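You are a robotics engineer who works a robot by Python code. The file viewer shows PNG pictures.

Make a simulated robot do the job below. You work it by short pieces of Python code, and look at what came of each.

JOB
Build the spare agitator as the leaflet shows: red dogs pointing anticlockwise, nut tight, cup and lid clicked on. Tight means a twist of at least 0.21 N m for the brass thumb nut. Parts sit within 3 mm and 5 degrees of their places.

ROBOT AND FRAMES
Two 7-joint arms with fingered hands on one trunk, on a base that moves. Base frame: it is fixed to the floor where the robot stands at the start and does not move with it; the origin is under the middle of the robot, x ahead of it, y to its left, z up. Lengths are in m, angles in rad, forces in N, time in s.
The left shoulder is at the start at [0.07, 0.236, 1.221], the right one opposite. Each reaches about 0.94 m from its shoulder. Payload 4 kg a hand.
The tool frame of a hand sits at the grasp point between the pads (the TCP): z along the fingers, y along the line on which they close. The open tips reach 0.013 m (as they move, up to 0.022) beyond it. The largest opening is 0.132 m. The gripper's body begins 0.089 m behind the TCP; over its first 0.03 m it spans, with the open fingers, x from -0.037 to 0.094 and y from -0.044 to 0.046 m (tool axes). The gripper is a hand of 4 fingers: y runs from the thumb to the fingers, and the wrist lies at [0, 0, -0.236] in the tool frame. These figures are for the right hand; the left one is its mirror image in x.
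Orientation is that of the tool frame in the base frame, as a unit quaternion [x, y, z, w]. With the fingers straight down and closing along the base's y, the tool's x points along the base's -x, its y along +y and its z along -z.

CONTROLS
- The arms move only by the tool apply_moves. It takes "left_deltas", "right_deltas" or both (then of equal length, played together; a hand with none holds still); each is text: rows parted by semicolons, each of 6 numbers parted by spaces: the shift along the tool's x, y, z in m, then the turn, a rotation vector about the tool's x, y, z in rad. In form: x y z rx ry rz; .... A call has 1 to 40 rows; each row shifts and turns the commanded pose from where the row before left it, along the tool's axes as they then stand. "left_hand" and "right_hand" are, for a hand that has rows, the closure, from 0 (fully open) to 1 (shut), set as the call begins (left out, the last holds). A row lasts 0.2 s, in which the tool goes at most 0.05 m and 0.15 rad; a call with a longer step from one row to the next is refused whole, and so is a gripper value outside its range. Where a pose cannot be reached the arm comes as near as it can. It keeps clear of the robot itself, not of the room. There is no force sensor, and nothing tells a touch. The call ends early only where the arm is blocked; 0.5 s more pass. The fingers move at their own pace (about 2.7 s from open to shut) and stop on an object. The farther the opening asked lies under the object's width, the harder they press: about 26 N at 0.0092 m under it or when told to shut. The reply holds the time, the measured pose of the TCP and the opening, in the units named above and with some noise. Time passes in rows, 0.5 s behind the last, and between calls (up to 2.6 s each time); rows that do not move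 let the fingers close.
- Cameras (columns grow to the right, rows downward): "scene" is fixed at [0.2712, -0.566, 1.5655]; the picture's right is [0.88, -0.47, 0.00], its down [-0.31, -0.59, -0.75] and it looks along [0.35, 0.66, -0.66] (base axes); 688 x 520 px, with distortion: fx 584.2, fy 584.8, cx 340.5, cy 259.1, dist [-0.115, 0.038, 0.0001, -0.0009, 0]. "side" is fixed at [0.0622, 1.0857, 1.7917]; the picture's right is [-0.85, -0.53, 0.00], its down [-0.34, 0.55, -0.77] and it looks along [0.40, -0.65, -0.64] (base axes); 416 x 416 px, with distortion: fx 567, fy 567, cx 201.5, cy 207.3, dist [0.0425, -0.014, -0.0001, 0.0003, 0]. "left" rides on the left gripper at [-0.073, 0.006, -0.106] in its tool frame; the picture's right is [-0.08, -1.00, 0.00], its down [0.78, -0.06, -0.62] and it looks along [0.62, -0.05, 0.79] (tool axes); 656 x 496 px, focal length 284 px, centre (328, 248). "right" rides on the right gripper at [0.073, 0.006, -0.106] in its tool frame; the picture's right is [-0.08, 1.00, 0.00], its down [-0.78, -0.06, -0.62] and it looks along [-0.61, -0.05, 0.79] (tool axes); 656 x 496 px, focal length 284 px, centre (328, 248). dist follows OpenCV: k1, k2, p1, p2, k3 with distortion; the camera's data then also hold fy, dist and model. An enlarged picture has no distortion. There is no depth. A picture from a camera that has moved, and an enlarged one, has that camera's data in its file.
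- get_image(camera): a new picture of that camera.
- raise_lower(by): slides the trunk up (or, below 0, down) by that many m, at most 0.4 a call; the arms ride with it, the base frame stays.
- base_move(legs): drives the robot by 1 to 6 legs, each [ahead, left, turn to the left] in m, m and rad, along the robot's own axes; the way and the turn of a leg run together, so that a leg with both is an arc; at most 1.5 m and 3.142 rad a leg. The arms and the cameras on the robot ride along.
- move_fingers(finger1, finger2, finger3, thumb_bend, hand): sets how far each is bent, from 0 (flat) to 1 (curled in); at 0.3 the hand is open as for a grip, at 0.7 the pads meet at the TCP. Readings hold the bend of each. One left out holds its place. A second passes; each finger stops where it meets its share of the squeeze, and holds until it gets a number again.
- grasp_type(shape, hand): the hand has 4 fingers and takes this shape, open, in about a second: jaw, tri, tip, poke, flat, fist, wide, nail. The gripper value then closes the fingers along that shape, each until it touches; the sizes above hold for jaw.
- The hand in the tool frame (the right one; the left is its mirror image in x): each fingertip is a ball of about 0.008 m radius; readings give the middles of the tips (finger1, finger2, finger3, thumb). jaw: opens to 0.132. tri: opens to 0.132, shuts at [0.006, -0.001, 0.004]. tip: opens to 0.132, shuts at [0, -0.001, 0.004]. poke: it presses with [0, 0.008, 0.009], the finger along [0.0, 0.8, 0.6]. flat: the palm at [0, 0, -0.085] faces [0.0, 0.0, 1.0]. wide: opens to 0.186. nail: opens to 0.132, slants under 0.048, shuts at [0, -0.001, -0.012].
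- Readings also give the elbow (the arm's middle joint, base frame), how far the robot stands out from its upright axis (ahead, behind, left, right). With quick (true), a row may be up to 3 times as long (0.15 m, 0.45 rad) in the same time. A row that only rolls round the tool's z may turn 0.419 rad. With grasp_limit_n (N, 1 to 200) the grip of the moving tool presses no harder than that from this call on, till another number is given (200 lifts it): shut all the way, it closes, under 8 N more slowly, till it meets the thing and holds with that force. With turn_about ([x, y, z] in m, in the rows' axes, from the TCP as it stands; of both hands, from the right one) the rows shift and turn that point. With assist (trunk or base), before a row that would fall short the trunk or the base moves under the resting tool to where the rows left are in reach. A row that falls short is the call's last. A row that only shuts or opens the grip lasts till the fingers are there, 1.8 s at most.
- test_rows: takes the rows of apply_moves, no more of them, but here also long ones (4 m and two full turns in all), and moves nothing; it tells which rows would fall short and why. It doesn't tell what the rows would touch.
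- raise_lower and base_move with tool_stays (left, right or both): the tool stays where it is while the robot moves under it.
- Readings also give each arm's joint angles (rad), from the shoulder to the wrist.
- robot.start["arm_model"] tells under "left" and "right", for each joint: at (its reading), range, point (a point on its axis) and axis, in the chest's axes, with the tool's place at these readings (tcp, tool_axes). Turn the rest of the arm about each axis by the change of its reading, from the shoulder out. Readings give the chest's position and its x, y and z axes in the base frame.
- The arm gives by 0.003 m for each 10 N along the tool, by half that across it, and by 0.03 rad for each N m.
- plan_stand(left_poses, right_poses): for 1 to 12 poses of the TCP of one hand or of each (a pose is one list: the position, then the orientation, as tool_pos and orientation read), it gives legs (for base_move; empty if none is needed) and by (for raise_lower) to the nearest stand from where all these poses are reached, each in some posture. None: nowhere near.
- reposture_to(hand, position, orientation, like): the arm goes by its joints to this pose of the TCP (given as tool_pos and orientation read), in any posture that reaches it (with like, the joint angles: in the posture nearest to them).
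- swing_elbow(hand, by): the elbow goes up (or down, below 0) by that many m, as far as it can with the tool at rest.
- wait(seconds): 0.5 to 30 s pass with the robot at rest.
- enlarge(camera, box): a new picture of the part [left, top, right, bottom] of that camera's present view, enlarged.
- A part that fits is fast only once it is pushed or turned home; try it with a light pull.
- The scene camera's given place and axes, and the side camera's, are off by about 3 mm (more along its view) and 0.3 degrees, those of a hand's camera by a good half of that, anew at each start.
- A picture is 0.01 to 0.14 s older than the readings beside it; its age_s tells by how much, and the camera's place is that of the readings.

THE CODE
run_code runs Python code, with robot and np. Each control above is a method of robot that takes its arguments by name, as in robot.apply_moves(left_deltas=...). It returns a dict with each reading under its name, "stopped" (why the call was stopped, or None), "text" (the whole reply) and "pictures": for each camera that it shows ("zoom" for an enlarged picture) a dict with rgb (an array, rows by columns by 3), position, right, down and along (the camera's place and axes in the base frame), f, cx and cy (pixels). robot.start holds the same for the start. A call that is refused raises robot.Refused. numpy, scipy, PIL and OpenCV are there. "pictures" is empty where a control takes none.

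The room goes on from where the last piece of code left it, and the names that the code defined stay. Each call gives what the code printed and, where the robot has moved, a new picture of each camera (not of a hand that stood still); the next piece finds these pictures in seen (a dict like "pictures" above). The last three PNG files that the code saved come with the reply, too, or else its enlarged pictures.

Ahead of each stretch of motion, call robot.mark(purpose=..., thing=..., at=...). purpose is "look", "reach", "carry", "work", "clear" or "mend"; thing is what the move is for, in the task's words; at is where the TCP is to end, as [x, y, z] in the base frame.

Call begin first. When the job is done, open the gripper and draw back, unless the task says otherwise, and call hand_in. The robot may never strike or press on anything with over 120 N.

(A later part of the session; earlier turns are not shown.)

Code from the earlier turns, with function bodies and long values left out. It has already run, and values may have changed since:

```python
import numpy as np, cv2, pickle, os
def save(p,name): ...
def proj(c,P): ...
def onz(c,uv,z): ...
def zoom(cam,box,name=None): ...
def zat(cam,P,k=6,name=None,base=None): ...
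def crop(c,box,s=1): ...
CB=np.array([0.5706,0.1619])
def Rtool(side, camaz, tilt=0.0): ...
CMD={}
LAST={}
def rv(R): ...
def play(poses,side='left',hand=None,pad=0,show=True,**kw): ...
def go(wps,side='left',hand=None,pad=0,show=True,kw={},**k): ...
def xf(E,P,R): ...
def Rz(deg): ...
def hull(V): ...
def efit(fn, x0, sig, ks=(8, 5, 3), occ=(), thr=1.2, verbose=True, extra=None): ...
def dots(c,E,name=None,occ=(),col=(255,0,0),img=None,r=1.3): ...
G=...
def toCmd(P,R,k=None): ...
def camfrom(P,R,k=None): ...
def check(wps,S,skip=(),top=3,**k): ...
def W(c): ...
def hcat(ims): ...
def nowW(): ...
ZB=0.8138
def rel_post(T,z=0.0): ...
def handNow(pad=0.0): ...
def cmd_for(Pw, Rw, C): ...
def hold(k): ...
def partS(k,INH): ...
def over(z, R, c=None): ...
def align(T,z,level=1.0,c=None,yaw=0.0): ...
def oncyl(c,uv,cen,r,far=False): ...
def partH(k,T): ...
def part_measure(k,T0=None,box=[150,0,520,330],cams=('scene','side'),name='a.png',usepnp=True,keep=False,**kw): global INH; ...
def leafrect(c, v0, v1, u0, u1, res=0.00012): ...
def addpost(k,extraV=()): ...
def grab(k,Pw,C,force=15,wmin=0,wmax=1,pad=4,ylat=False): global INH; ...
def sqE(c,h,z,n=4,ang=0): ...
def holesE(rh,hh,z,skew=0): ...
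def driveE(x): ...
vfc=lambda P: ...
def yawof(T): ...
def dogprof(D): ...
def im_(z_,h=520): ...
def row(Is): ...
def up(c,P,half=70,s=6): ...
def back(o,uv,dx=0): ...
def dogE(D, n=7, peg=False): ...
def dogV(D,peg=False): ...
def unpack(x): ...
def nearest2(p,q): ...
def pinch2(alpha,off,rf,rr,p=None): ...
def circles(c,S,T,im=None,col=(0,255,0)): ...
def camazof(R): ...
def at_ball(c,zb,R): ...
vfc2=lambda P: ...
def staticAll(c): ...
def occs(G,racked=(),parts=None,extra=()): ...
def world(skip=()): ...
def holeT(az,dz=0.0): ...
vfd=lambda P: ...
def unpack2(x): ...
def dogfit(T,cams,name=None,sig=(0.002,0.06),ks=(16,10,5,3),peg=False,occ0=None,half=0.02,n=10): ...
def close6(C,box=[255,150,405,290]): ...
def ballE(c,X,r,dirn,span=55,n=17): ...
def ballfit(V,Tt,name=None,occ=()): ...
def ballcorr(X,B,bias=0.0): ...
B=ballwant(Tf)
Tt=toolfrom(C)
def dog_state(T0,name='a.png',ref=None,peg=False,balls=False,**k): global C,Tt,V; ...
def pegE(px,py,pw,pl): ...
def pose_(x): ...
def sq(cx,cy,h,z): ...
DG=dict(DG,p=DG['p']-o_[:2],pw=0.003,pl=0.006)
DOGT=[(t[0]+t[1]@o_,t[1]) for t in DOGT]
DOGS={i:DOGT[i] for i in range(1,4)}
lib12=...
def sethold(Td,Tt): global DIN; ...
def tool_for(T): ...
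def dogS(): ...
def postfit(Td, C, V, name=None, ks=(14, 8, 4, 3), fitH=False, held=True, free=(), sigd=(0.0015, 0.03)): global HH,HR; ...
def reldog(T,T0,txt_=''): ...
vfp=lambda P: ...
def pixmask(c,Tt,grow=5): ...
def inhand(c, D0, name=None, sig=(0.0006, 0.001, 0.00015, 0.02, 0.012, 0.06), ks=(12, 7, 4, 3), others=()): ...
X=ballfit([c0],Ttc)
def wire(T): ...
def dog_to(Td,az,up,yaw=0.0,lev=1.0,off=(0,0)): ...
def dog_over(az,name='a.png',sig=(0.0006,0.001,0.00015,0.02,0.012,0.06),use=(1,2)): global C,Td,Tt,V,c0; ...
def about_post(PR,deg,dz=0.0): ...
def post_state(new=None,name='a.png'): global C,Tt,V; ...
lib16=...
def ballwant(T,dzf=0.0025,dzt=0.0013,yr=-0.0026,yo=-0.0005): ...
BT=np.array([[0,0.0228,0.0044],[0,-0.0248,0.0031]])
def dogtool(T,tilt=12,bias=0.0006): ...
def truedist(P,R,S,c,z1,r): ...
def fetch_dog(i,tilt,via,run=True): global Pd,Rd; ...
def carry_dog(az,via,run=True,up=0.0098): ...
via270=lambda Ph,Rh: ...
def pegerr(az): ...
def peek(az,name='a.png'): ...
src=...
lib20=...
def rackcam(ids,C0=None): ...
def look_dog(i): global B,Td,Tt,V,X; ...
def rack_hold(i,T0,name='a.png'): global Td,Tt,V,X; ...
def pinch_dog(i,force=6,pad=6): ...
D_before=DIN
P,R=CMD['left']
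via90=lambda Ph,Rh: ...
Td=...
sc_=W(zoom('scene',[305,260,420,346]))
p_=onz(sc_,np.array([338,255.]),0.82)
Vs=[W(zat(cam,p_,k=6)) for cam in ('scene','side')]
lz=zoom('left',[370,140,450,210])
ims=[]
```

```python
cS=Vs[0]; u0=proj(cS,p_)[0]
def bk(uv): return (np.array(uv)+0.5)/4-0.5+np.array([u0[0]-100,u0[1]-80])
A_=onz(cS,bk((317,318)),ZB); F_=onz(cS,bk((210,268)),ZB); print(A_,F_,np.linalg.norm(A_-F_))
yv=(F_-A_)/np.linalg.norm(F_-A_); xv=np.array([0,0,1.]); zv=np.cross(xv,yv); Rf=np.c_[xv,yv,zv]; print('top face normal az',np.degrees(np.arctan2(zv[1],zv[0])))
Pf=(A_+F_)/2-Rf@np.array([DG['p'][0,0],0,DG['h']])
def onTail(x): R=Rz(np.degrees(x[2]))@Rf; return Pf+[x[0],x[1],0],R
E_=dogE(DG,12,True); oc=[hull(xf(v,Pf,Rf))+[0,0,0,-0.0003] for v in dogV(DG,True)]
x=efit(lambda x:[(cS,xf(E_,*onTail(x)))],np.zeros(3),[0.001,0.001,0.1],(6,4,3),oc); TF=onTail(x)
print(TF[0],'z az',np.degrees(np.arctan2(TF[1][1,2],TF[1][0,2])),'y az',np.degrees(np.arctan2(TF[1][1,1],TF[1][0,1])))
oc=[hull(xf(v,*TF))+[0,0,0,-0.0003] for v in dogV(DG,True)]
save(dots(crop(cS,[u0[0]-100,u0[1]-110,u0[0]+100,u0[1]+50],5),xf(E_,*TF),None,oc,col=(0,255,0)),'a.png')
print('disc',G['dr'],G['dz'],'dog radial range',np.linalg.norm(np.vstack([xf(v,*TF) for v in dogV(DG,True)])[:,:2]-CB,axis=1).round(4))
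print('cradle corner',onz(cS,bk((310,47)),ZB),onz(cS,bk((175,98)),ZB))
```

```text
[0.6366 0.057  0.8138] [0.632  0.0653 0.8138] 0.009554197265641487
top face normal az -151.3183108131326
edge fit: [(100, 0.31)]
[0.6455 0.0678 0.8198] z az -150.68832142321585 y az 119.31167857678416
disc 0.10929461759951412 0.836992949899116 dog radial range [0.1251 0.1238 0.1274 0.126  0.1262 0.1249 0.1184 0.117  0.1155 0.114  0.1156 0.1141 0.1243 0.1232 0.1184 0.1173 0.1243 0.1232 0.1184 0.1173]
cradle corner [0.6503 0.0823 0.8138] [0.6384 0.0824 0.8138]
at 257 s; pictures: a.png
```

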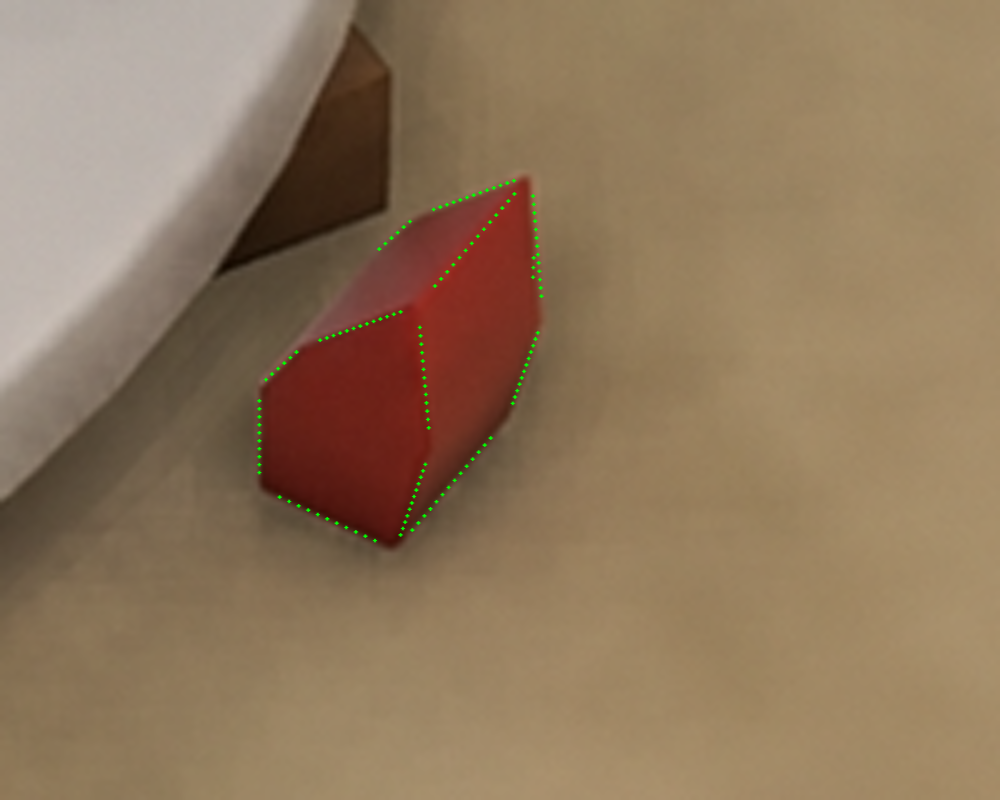

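```python
DOGS[20]=TF
_pf=lib12[lib12.index('def postfit'):lib12.index('def dog_over')]
exec(src.replace("keys=[k for k in DOGS if k>=10]","keys=[k for k in DOGS if k>=10 and k!=20]"))
exec(lib16.replace("yo=-0.0005","yo=0.0").replace("dzf=0.0025,dzt=0.0013","dzf=0.0026,dzt=0.0014").replace("bias=0.0006","bias=0.0003"))
exec(lib20.replace("0.0006)","0.0003)"))
P,R=nowW()
via=[toCmd(P+[-0.003,0.003,0.04],R)+(0.018,),toCmd(np.array([0.515,0.16,1.105]),Rtool('left',140,6))+(0.04,),toCmd(np.array([0.495,0.03,1.02]),Rtool('left',205,4))+(0.06,)]
fetch_dog(1,6,via,run=False)
```

```text
clear
   (2.6, 'rack', 'row', 75, [0.0, -0.024, 0.004, 0.01])
   (9.8, 'set30', 'row', 0, [0.0, -0.024, 0.004, 0.01])
   (12.7, 'table', 'row', 75, [0.0, -0.024, 0.004, 0.01])
   (13.6, 'bolt', 'row', 5, [0.0, -0.024, 0.004, 0.01])
29 rows; every row is in reach
left fingertips at the last pose, as now bent (base frame): [[0.566, -0.108, 0.832], [0.496, -0.077, 0.834], [0.57, -0.063, 0.837], [0.483, -0.076, 0.836]]
at 257 s; pictures: scene, side
```

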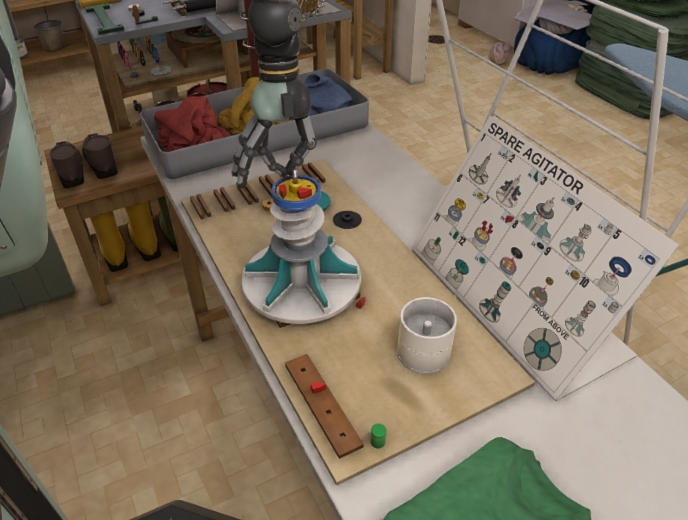

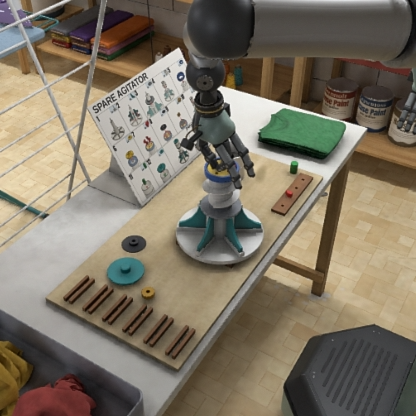

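```python
fetch_dog(1,6,via)
```

```text
clear
   (2.6, 'rack', 'row', 75, [0.0, -0.024, 0.004, 0.01])
   (9.8, 'set30', 'row', 0, [0.0, -0.024, 0.004, 0.01])
   (12.7, 'table', 'row', 75, [0.0, -0.024, 0.004, 0.01])
   (13.6, 'bolt', 'row', 5, [0.0, -0.024, 0.004, 0.01])
29 rows; every row is in reach
left fingertips at the last pose, as now bent (base frame): [[0.566, -0.108, 0.832], [0.496, -0.077, 0.834], [0.57, -0.063, 0.837], [0.483, -0.076, 0.836]]
t 263.4 stopped None pos [ 0.4908 -0.0768  0.8386] err mm [-0.6 -0.8  0.1] mrad [5. 2. 2.] grip 0.03 q [ 1.13 -0.05 -2.02  1.33 -1.17 -0.36  2.89] chest [0.1127, -0.0528, 1.447]
edge fit: [(197, 0.41)]
tool [ 0.4905 -0.0751  0.8401] off cmd [0.2 1.3 0.6]
edge fit: [(115, 0.23), (104, 0.13), (123, 0.2)]
 foot (fwd,inward,up) mm [-0.08  0.    0.42] peg end [-0.12  0.04 -5.58] roll,pitch,yaw deg [0.4 0.4 0.2] sd [0.03 0.07 0.09 4.33 5.57 4.72]
edge fit: [(34, 0.69), (33, 0.59), (34, 0.63)]
balls [[ 0.5135 -0.0772  0.8363]
 [ 0.467  -0.0723  0.8383]] r [0.0083 0.0096] tool frame [[  0.   23.1   3.8]
 [ -0.2 -23.7   1.9]]
want [[ 0.5093 -0.0763  0.834 ]
 [ 0.4697 -0.0719  0.8352]]
ball corr mm [-0.44  0.63 -2.69] deg [-0.1  -0.79 -0.27]
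ball corr mm [-0.45  0.46 -1.81] deg [-0.02 -0.16  0.03]
at 263 s; pictures: scene, left, side, a.png, b.png
```

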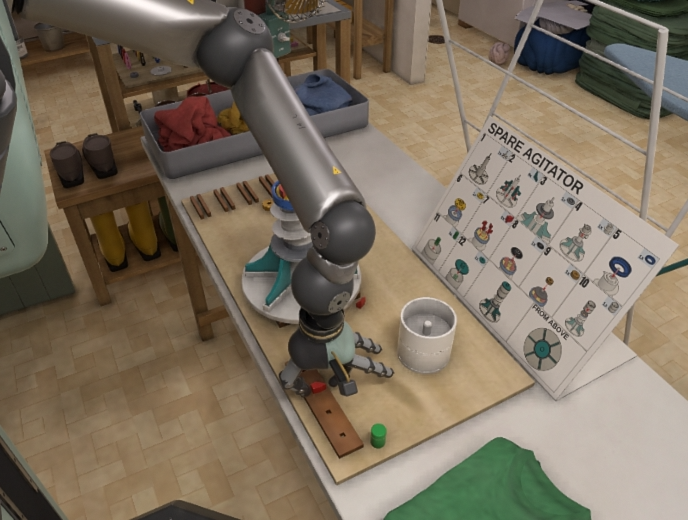

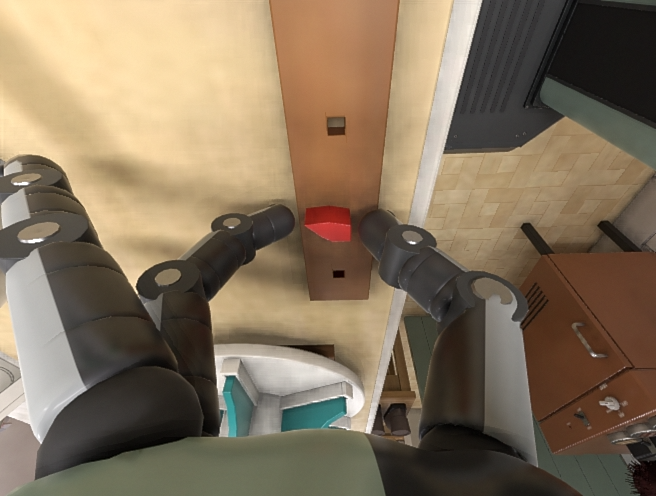

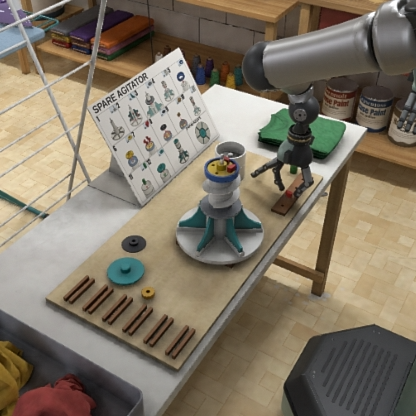

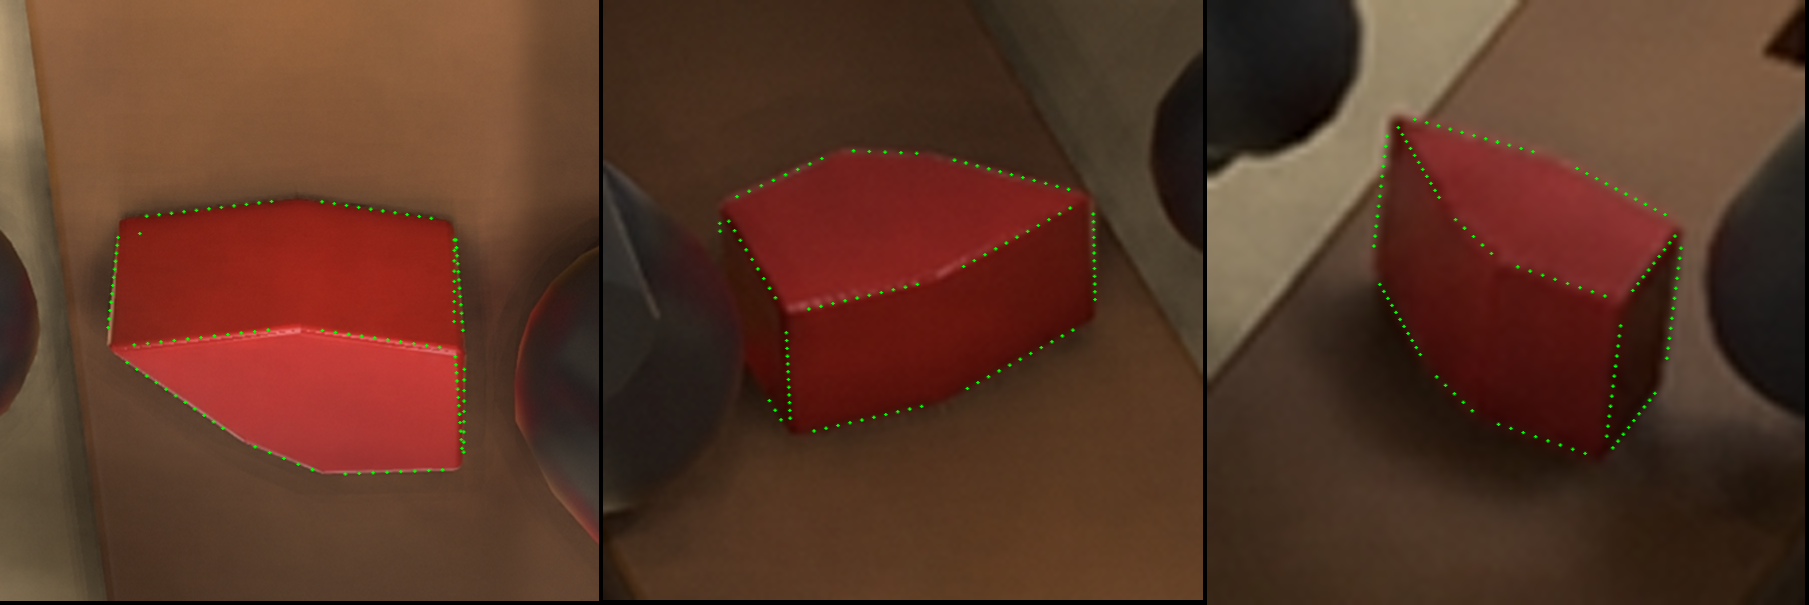

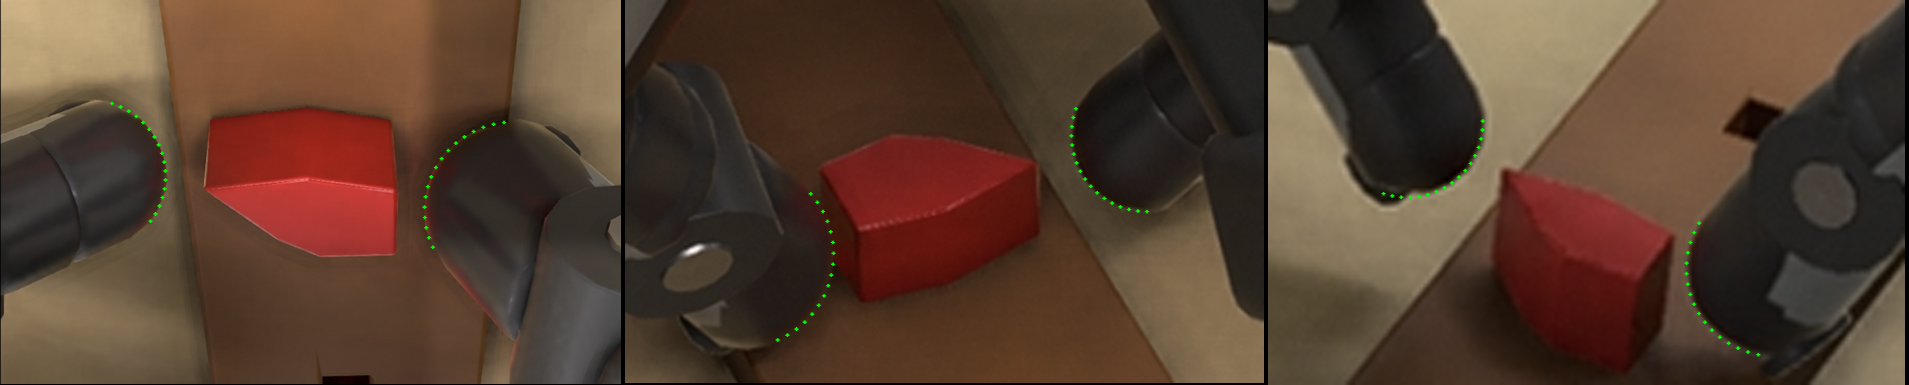

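```python
def meanballs(): return (X+xf(np.c_[BT[:,0],((X-Tt[0])@Tt[1])[:,1],BT[:,2]],*Tt))/2
play([ballcorr(meanballs(),B,0.0003)])
look_dog(1)
def linoff(X,T):
    b=(X-T[0])@T[1]; u=(b[0]-b[1])/np.linalg.norm(b[0]-b[1]); f=b[1]+u*((DG['p'][2,0]+0.0063-b[1][0])/u[0]); t=b[1]+u*((DG['p'][0,0]-0.008-b[1][0])/u[0])
    print('at contact: finger off tip %.2f mm, thumb y %.2f, below top %.1f %.1f'%((f[1]-DG['p'][2,1])*1000,t[1]*1000,(DG['h']-f[2])*1000,(DG['h']-t[2])*1000))
linoff(X,Td); linoff(meanballs(),Td); linoff(B,Td)
```

```text
ball corr mm [-0.44  0.55 -2.25] deg [-0.06 -0.48 -0.12]
t 263.9 stopped None pos [ 0.4906 -0.0765  0.8354] err mm [-0.3 -1.1 -0.9] mrad [ 8. -1.  2.] grip 0.03 q [ 1.13 -0.05 -2.02  1.33 -1.17 -0.37  2.9 ] chest [0.1127, -0.0527, 1.4469]
edge fit: [(197, 0.41)]
tool [ 0.49   -0.0738  0.8373] off cmd [-0.   2.2  0.8]
edge fit: [(112, 0.2), (111, 0.14), (120, 0.17)]
 foot (fwd,inward,up) mm [-0.05 -0.    0.41] peg end [-0.08  0.03 -5.59] roll,pitch,yaw deg [0.3 0.3 0. ] sd [0.03 0.07 0.08 4.3  5.2  4.64]
edge fit: [(33, 0.61), (33, 0.56), (34, 0.53)]
balls [[ 0.5131 -0.076   0.8336]
 [ 0.4665 -0.071   0.8353]] r [0.0083 0.0097] tool frame [[  0.   23.1   3.8]
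 [ -0.2 -23.7   1.8]]
want [[ 0.5093 -0.0764  0.834 ]
 [ 0.4697 -0.0719  0.8352]]
ball corr mm [-0.04 -0.68  0.14] deg [-0.06 -0.37 -0.45]
ball corr mm [-0.06 -0.84  1.04] deg [ 0.05  0.43 -0.12]
at contact: finger off tip -0.22 mm, thumb y -2.23, below top 2.8 1.6
at contact: finger off tip -0.19 mm, thumb y -2.10, below top 3.1 2.2
at contact: finger off tip -1.04 mm, thumb y -2.77, below top 2.5 1.6
at 264 s; pictures: scene, side, a.png, b.png
```

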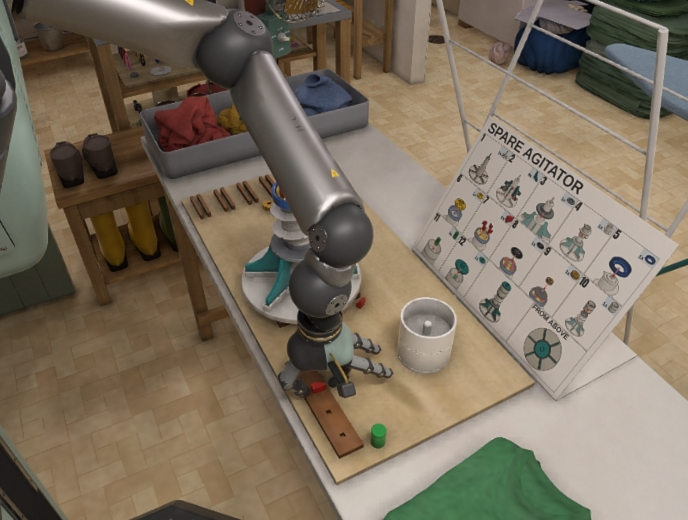

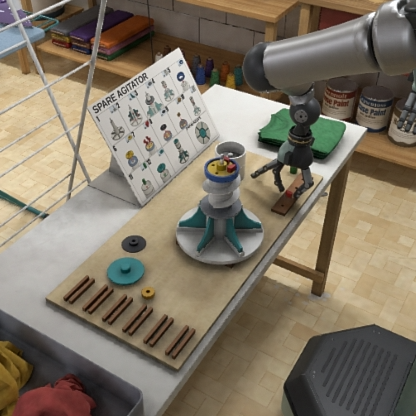

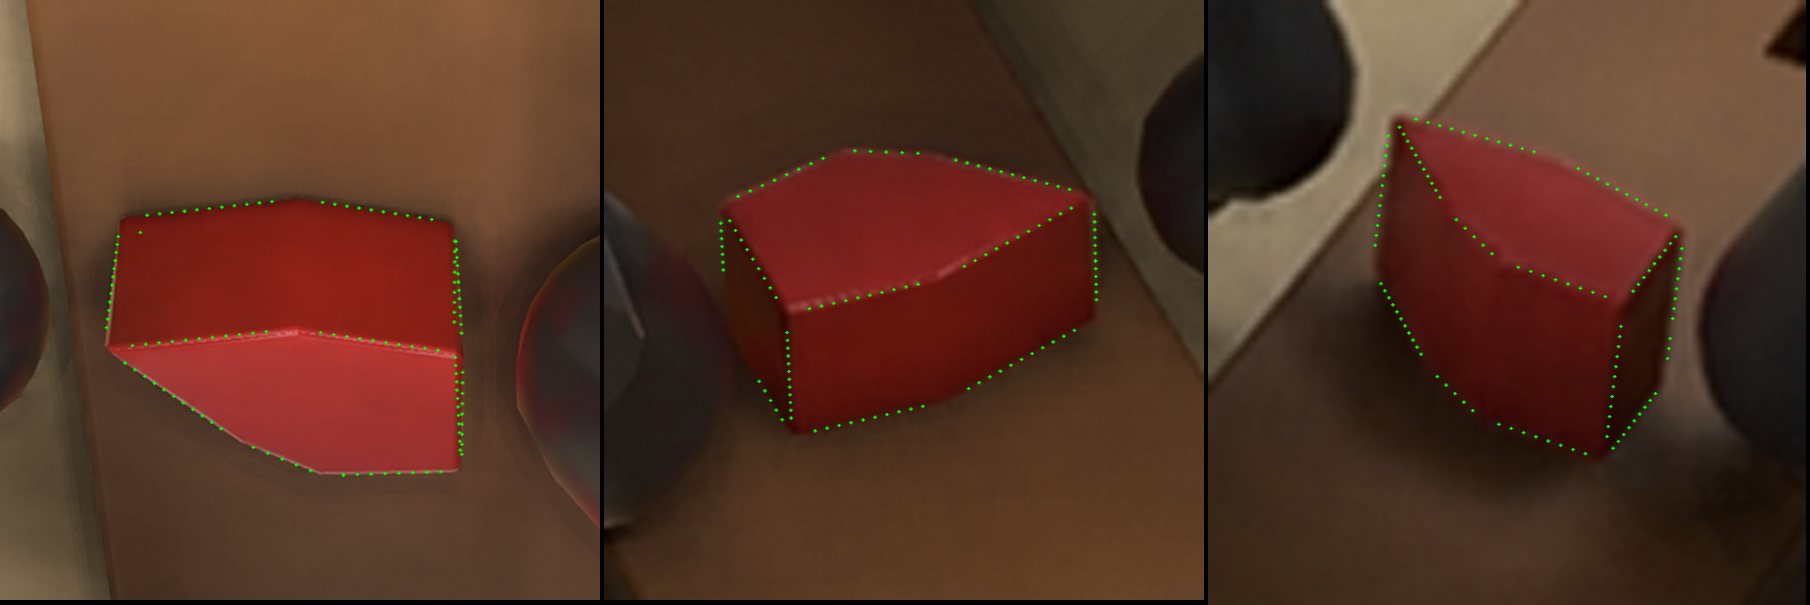

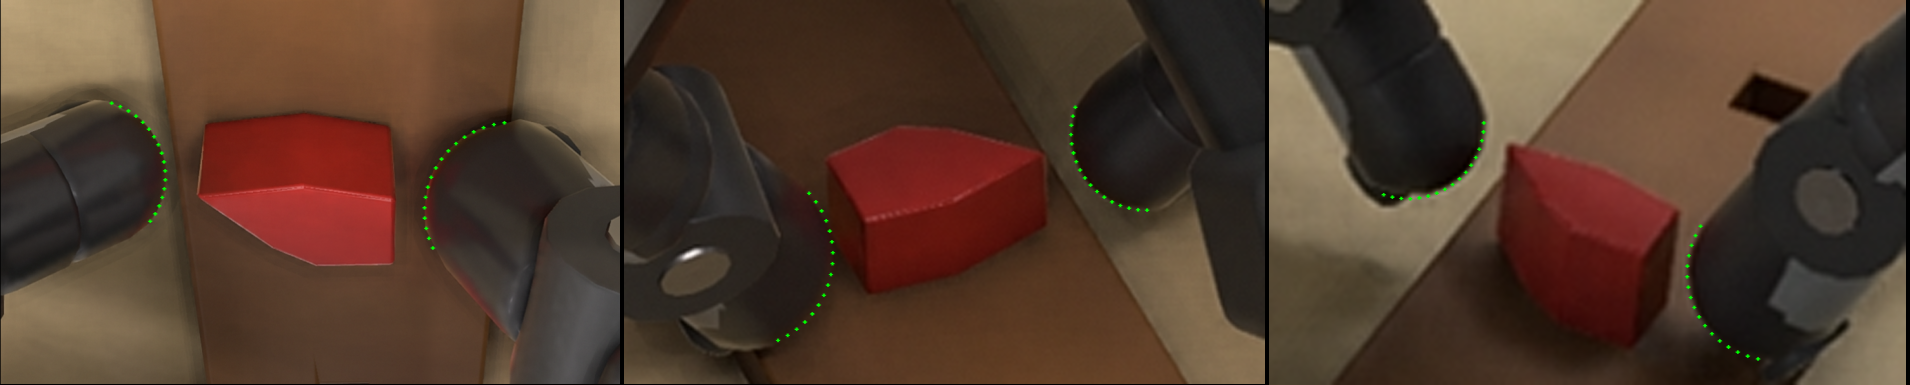

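```python
P,R=CMD['left']
play([(P+[0,-0.0008,0.0002],R)])
look_dog(1); linoff(X,Td); linoff(meanballs(),Td)
b=(meanballs()-Td[0])@Td[1]; u=(b[0]-b[1])/np.linalg.norm(b[0]-b[1]); off=(b[1]+u*((DG['p'][2,0]+0.0063-b[1][0])/u[0]))[1]-DG['p'][2,1]
if -0.0015<off<-0.0007:
    play([CMD['left']],hand=1.0,pad=5,grasp_limit_n=5); print(LAST['left_fingertips'])
    DOGS.pop(1); rack_hold(1,(DOGT[1][0]+[0.0003,0,0.0005],DOGT[1][1]))
```

```text
t 264.4 stopped None pos [ 0.4893 -0.0771  0.8363] err mm [-1.6 -0.9 -0.2] mrad [ 8. -1.  2.] grip 0.03 q [ 1.13 -0.06 -2.02  1.33 -1.17 -0.37  2.9 ] chest [0.1127, -0.0528, 1.4469]
edge fit: [(197, 0.4)]
tool [ 0.4896 -0.0752  0.8376] off cmd [0.6 1.4 0.4]
edge fit: [(115, 0.31), (111, 0.2), (123, 0.29)]
 foot (fwd,inward,up) mm [-0.18 -0.03  0.44] peg end [-0.28  0.01 -5.56] roll,pitch,yaw deg [0.3 0.9 0.6] sd [0.03 0.07 0.09 4.45 5.53 5.23]
edge fit: [(34, 0.65), (34, 0.67), (34, 0.53)]
balls [[ 0.5127 -0.0774  0.8339]
 [ 0.4661 -0.0725  0.8356]] r [0.0083 0.0097] tool frame [[  0.   23.1   3.9]
 [ -0.2 -23.7   1.8]]
want [[ 0.5092 -0.0762  0.834 ]
 [ 0.4696 -0.0721  0.8352]]
ball corr mm [ 0.27  0.8  -0.17] deg [-0.04 -0.4   0.12]
ball corr mm [0.25 0.62 0.72] deg [0.06 0.45 0.5 ]
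at contact: finger off tip -1.90 mm, thumb y -3.56, below top 2.2 1.5
at contact: finger off tip -1.88 mm, thumb y -3.41, below top 2.6 2.1
at 264 s; pictures: scene, side, a.png, b.png
```

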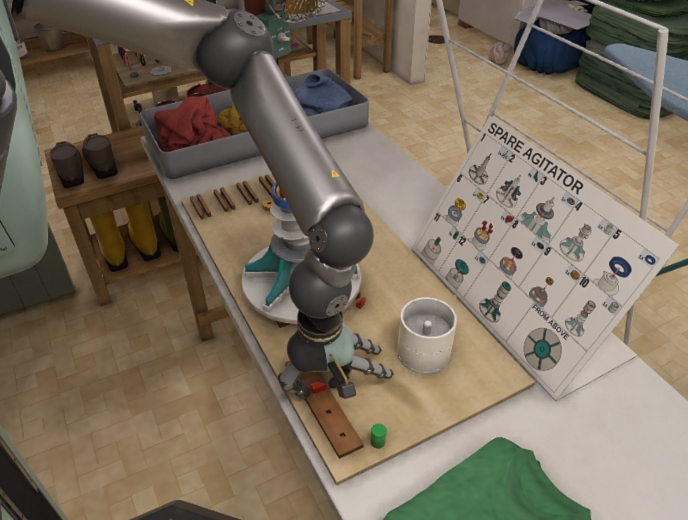

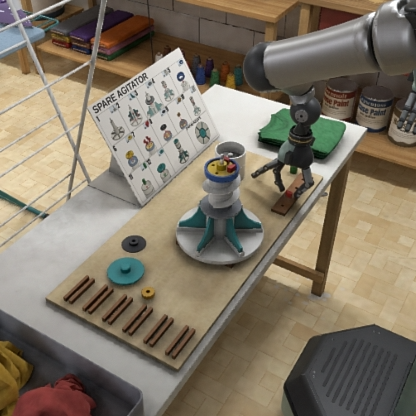

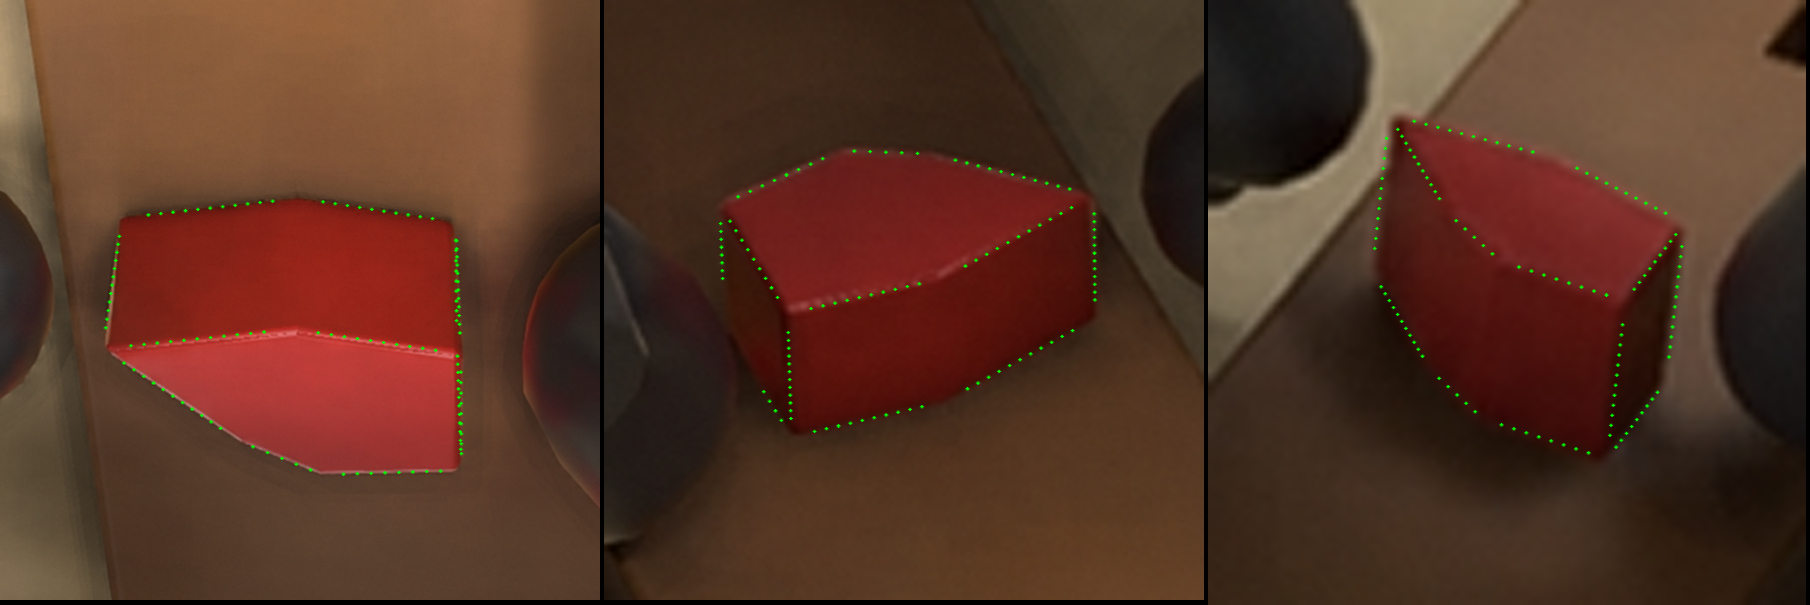

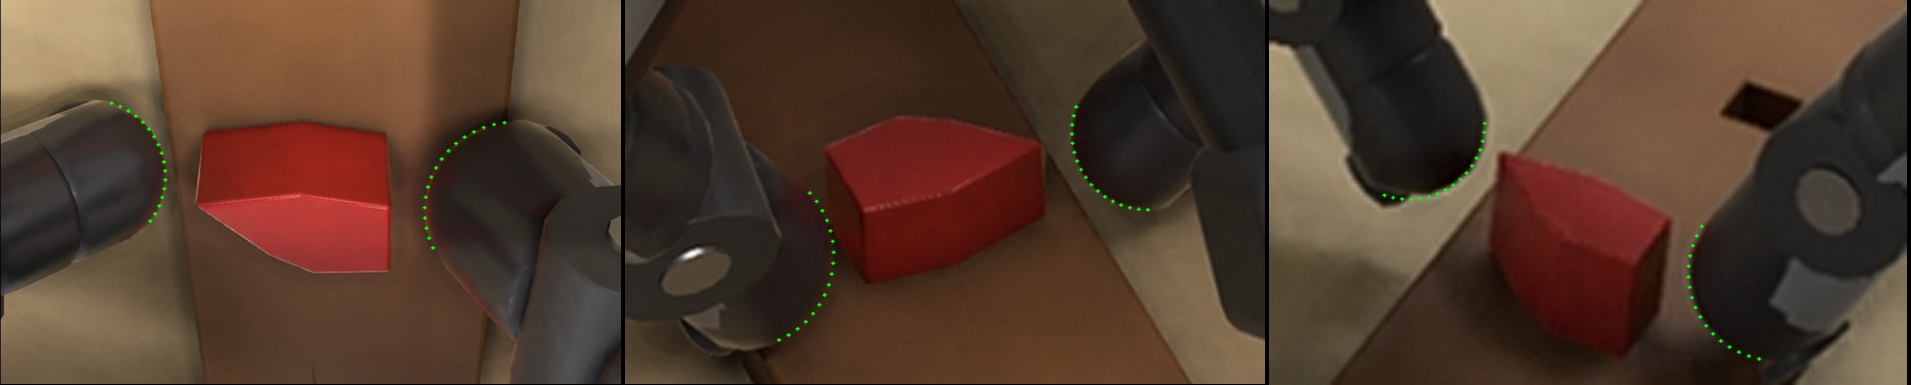

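```python
P,R=CMD['left']
play([(P+[0.0002,0.00055,0.0001],R)],hand=1.0,pad=6,grasp_limit_n=5); print(LAST['left_fingertips'])
DOGS.pop(1); rack_hold(1,(DOGT[1][0]+[0.0003,0,0.0005],DOGT[1][1])); linoff(X,Td)
```

```text
t 266.4 stopped None pos [ 0.4898 -0.0768  0.8366] err mm [-1.3 -1.1  0. ] mrad [ 8. -1.  2.] grip 0.0184 q [ 1.13 -0.06 -2.02  1.33 -1.17 -0.37  2.9 ] chest [0.1127, -0.0528, 1.4469]
[[-0.0227, 0.0919, -0.0025], [0.0, 0.0169, 0.0045], [0.0223, 0.0871, -0.0001], [-0.0001, -0.0196, 0.0042]]
edge fit: [(66, 0.07), (93, 0.14)]
edge fit: [(134, 0.37)]
tool [ 0.4901 -0.0748  0.8378] off cmd [0.6 1.5 0.3]
edge fit: [(59, 0.15), (66, 0.09), (93, 0.14)]
 foot (fwd,inward,up) mm [-0.05  0.33  0.42] peg end [ 0.03  0.36 -5.58] roll,pitch,yaw deg [ 0.3 -0.8 -0.1] sd [ 0.07  0.08  0.09  4.58 10.76  9.29]
edge fit: [(28, 1.22), (31, 1.05), (28, 0.99)]
balls [[ 0.5075 -0.0769  0.8341]
 [ 0.4709 -0.0723  0.8345]] r [0.0084 0.0101] tool frame [[ -0.5  17.5   3.8]
 [ -0.  -19.3   3.3]]
balls in dog frame [[ 22.1  -8.1  10.2]
 [-14.4  -3.3  11.1]]
at contact: finger off tip -2.01 mm, thumb y -3.33, below top 2.9 2.0
at 266 s; pictures: scene, left, side, a.png
```

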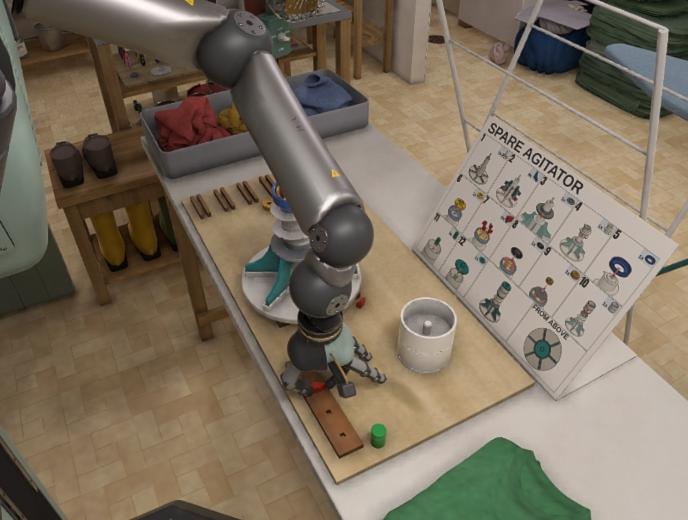

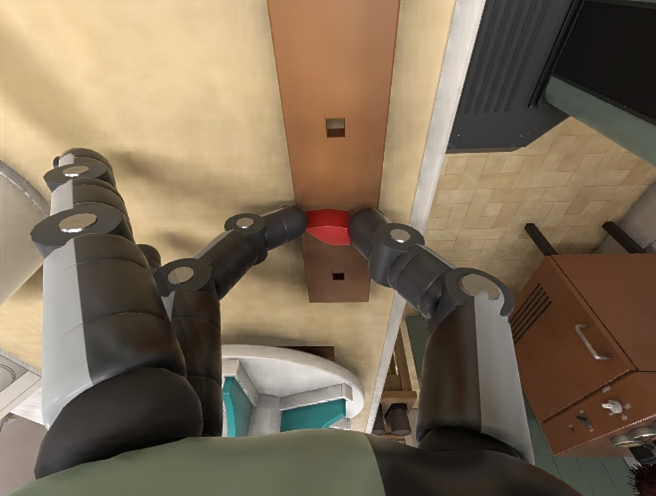

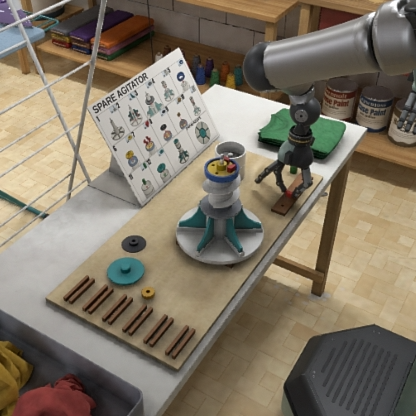

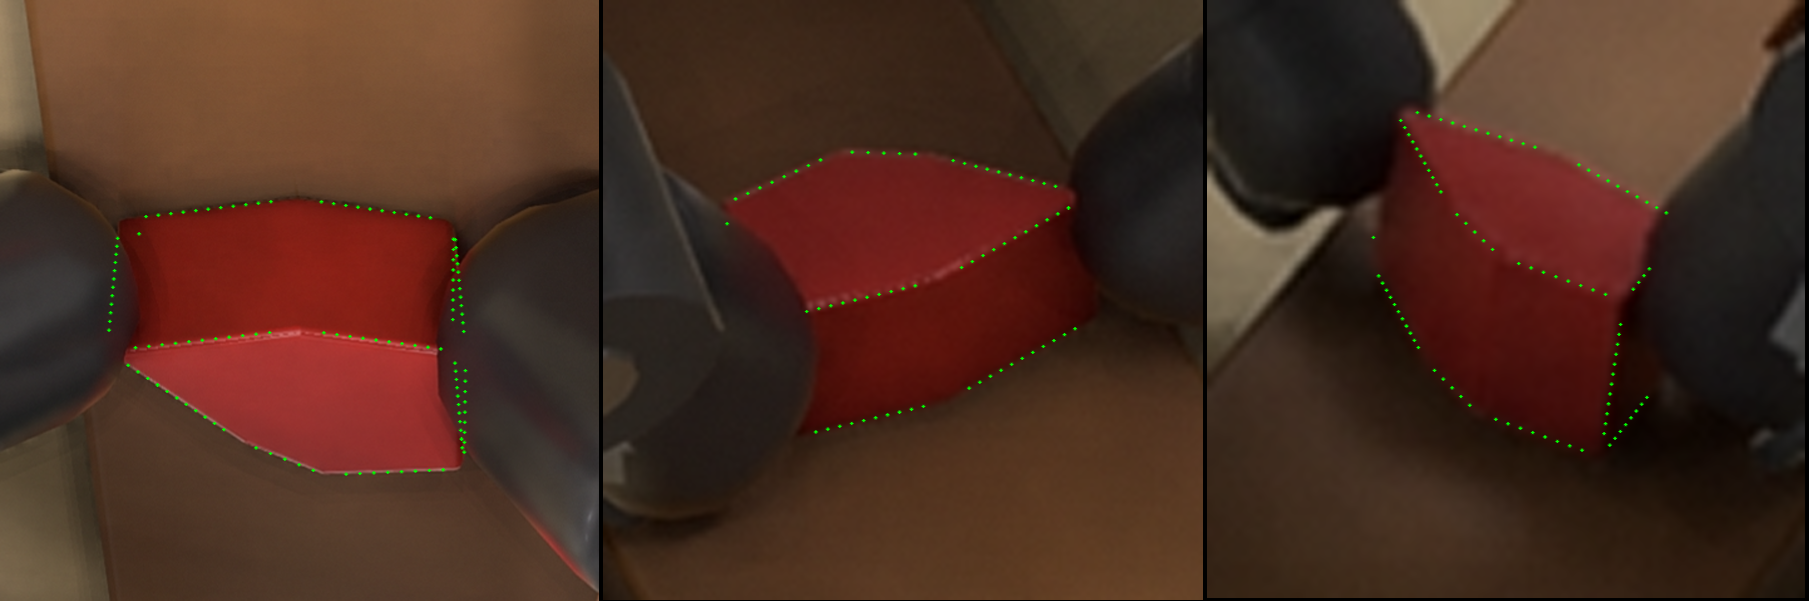

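```python
D_before=DIN; P,R=CMD['left']
robot.mark(purpose='carry',thing='red dog',at=tool_for(holeT(90))[0].tolist())
play([(P+[0,0,z],R) for z in (0.002,0.005,0.008,0.010)],pad=4)
rack_hold(1,(Td[0]+[0,0,0.010],Td[1])); print('slip',((DIN[0]-D_before[0])*1000).round(2),np.degrees(rv(D_before[1].T@DIN[1])).round(1)); linoff(X,Td); print(LAST['left_fingertips'])
via90=lambda Ph,Rh:[toCmd(np.array([0.49,0.03,1.03]),Rtool('left',200,4))+(0.05,),toCmd(np.array([0.515,0.15,1.11]),Rtool('left',140,6))+(0.035,),toCmd(Ph+[-0.008,0.004,0.045],Rh)+(0.015,)]
carry_dog(90,via90,run=False,up=0.0108)
```

```text
t 268.1 stopped None pos [ 0.4905 -0.0768  0.8464] err mm [-0.6 -1.1 -0.2] mrad [ 8. -1.  2.] grip 0.0184 q [ 1.14 -0.05 -2.01  1.36 -1.19 -0.37  2.92] chest [0.1127, -0.0528, 1.4469]
edge fit: [(64, 0.12), (95, 0.16)]
edge fit: [(132, 0.4)]
tool [ 0.4906 -0.0744  0.8471] off cmd [ 0.5  1.9 -0.3]
edge fit: [(58, 0.21), (64, 0.11), (94, 0.2)]
 foot (fwd,inward,up) mm [0.49 0.6  9.6 ] peg end [0.59 0.58 3.61] roll,pitch,yaw deg [-0.2 -1.  -0. ] sd [ 0.08  0.08  0.09  4.63 11.14  9.56]
edge fit: [(31, 0.8), (34, 0.52), (34, 0.75)]
balls [[ 0.508  -0.0761  0.8437]
 [ 0.4718 -0.0722  0.8447]] r [0.0083 0.0097] tool frame [[ -0.2  17.5   3.5]
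 [ -0.2 -18.9   2.3]]
balls in dog frame [[ 22.1  -7.7  10.5]
 [-14.1  -3.6  12.1]]
slip [-0.18  0.04  0.02] [-0.5 -0.1  0.1]
at contact: finger off tip -1.66 mm, thumb y -3.58, below top 2.6 1.0
[[-0.0227, 0.0919, -0.0025], [0.0, 0.0169, 0.0045], [0.023, 0.0859, -0.0004], [-0.0001, -0.0196, 0.0042]]
clear
   (1.8, 'set28', 'row', 72, [-0.0, -0.008, 0.02, 0.0])
   (4.8, 'set29', 'row', 72, [-0.0, -0.008, 0.02, 0.0])
   (6.5, 'set30', 'row', 71, [0.009, -0.003, 0.015, 0.0])
   (13.7, 'dog190', 'row', 71, [0.008, -0.0, 0.015, 0.0])
   (13.8, 'post', 'row', 72, [-0.0, -0.008, 0.02, 0.0])
30 rows; every row is in reach
left fingertips at the last pose, as now bent (base frame): [[0.476, 0.22, 1.053], [0.549, 0.189, 1.048], [0.478, 0.174, 1.055], [0.585, 0.186, 1.049]]
at 268 s; pictures: scene, left, side, a.png
```

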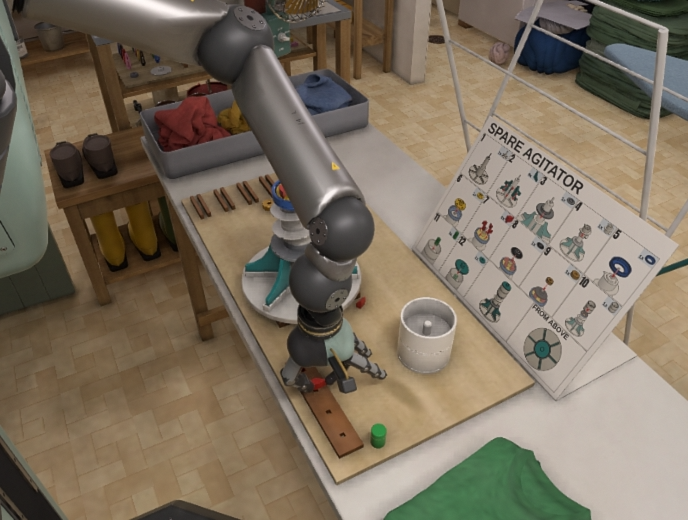

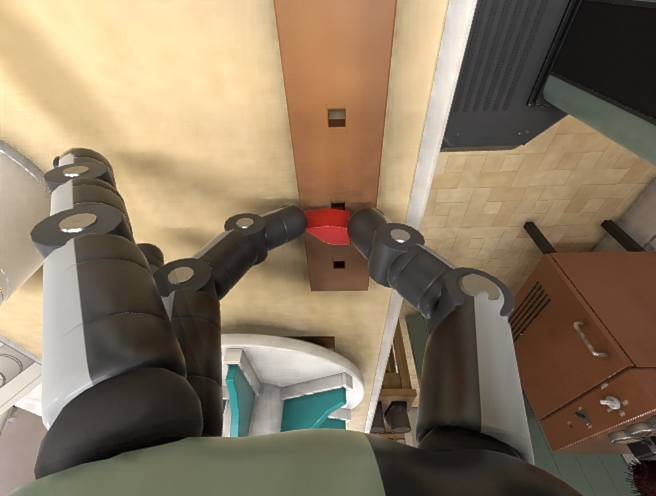

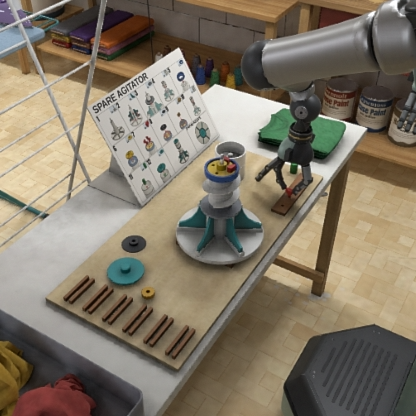

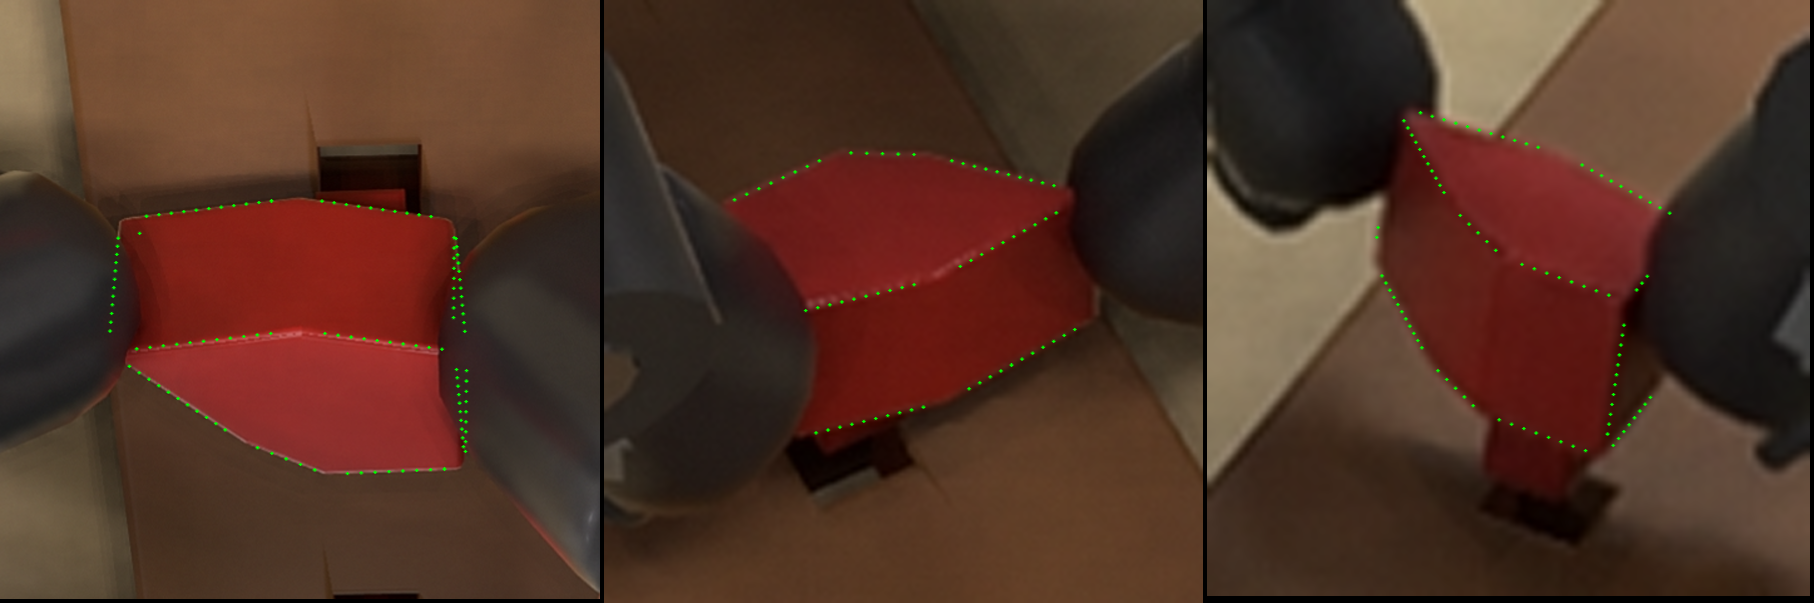

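```python
Ph,Rh=tool_for((holeT(90,0.0108)[0],Rz(1.5)@holeT(90)[1])); P,R=nowW()
w1_=[toCmd(P+[0,0,0.025],R)+(0.015,),toCmd(np.array([0.49,0.02,1.02]),Rtool('left',185,4))]
w2_=[toCmd(np.array([0.508,0.14,1.115]),Rtool('left',135,6))+(0.04,),toCmd(Ph+[-0.008,0.004,0.045],Rh)+(0.015,),toCmd(Ph+[0,0,0.018],Rh)+(0.008,),toCmd(Ph,Rh)]
Sd=np.vstack([handNow(),dogS()])
check(w1_+w2_[:2],Sd,top=4,skip=('rack','table'))
def quickslip():
    global Tt
    Tt=nowW(); c=close6(camfrom(*Tt)); D0=DIN; T=inhand(c,DIN,'a.png',sig=(0.0006,0.001,0.0002,0.02,0.015,0.06)); return T
quickslip()
go(w1_,w=0.12)
print(LAST['left_fingertips']); quickslip();
```

```text
clear
   (15.4, 'bolt', 'row', 62, [0.006, -0.009, 0.021, 0.0])
   (24.5, 'dog190', 'row', 41, [-0.0, -0.02, 0.004, 0.01])
   (32.9, 'set28', 'row', 40, [-0.0, -0.022, -0.001, 0.01])
   (35.8, 'set30', 'row', 66, [-0.0, -0.008, 0.02, 0.0])
edge fit: [(137, 0.11)]
slip (fwd,in,up) mm [-0.03 -0.14  0.17] deg [0.1 0.2 0.2]
t 271.3 stopped None pos [0.49   0.0179 1.0204] err mm [-0.3 -1.8  1.3] mrad [5. 3. 2.] grip 0.0184 q [ 1.58  0.34 -1.99  2.1  -1.22 -0.27  1.82] chest [0.1125, -0.0516, 1.4482]
[[-0.0227, 0.0919, -0.0025], [0.0, 0.0169, 0.0045], [0.023, 0.0859, -0.0004], [-0.0001, -0.0196, 0.0042]]
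edge fit: [(136, 0.37)]
slip (fwd,in,up) mm [-0.01 -0.04  0.01] deg [0.6 0.1 0.4]
at 271 s; pictures: scene, left, side, a.png
```

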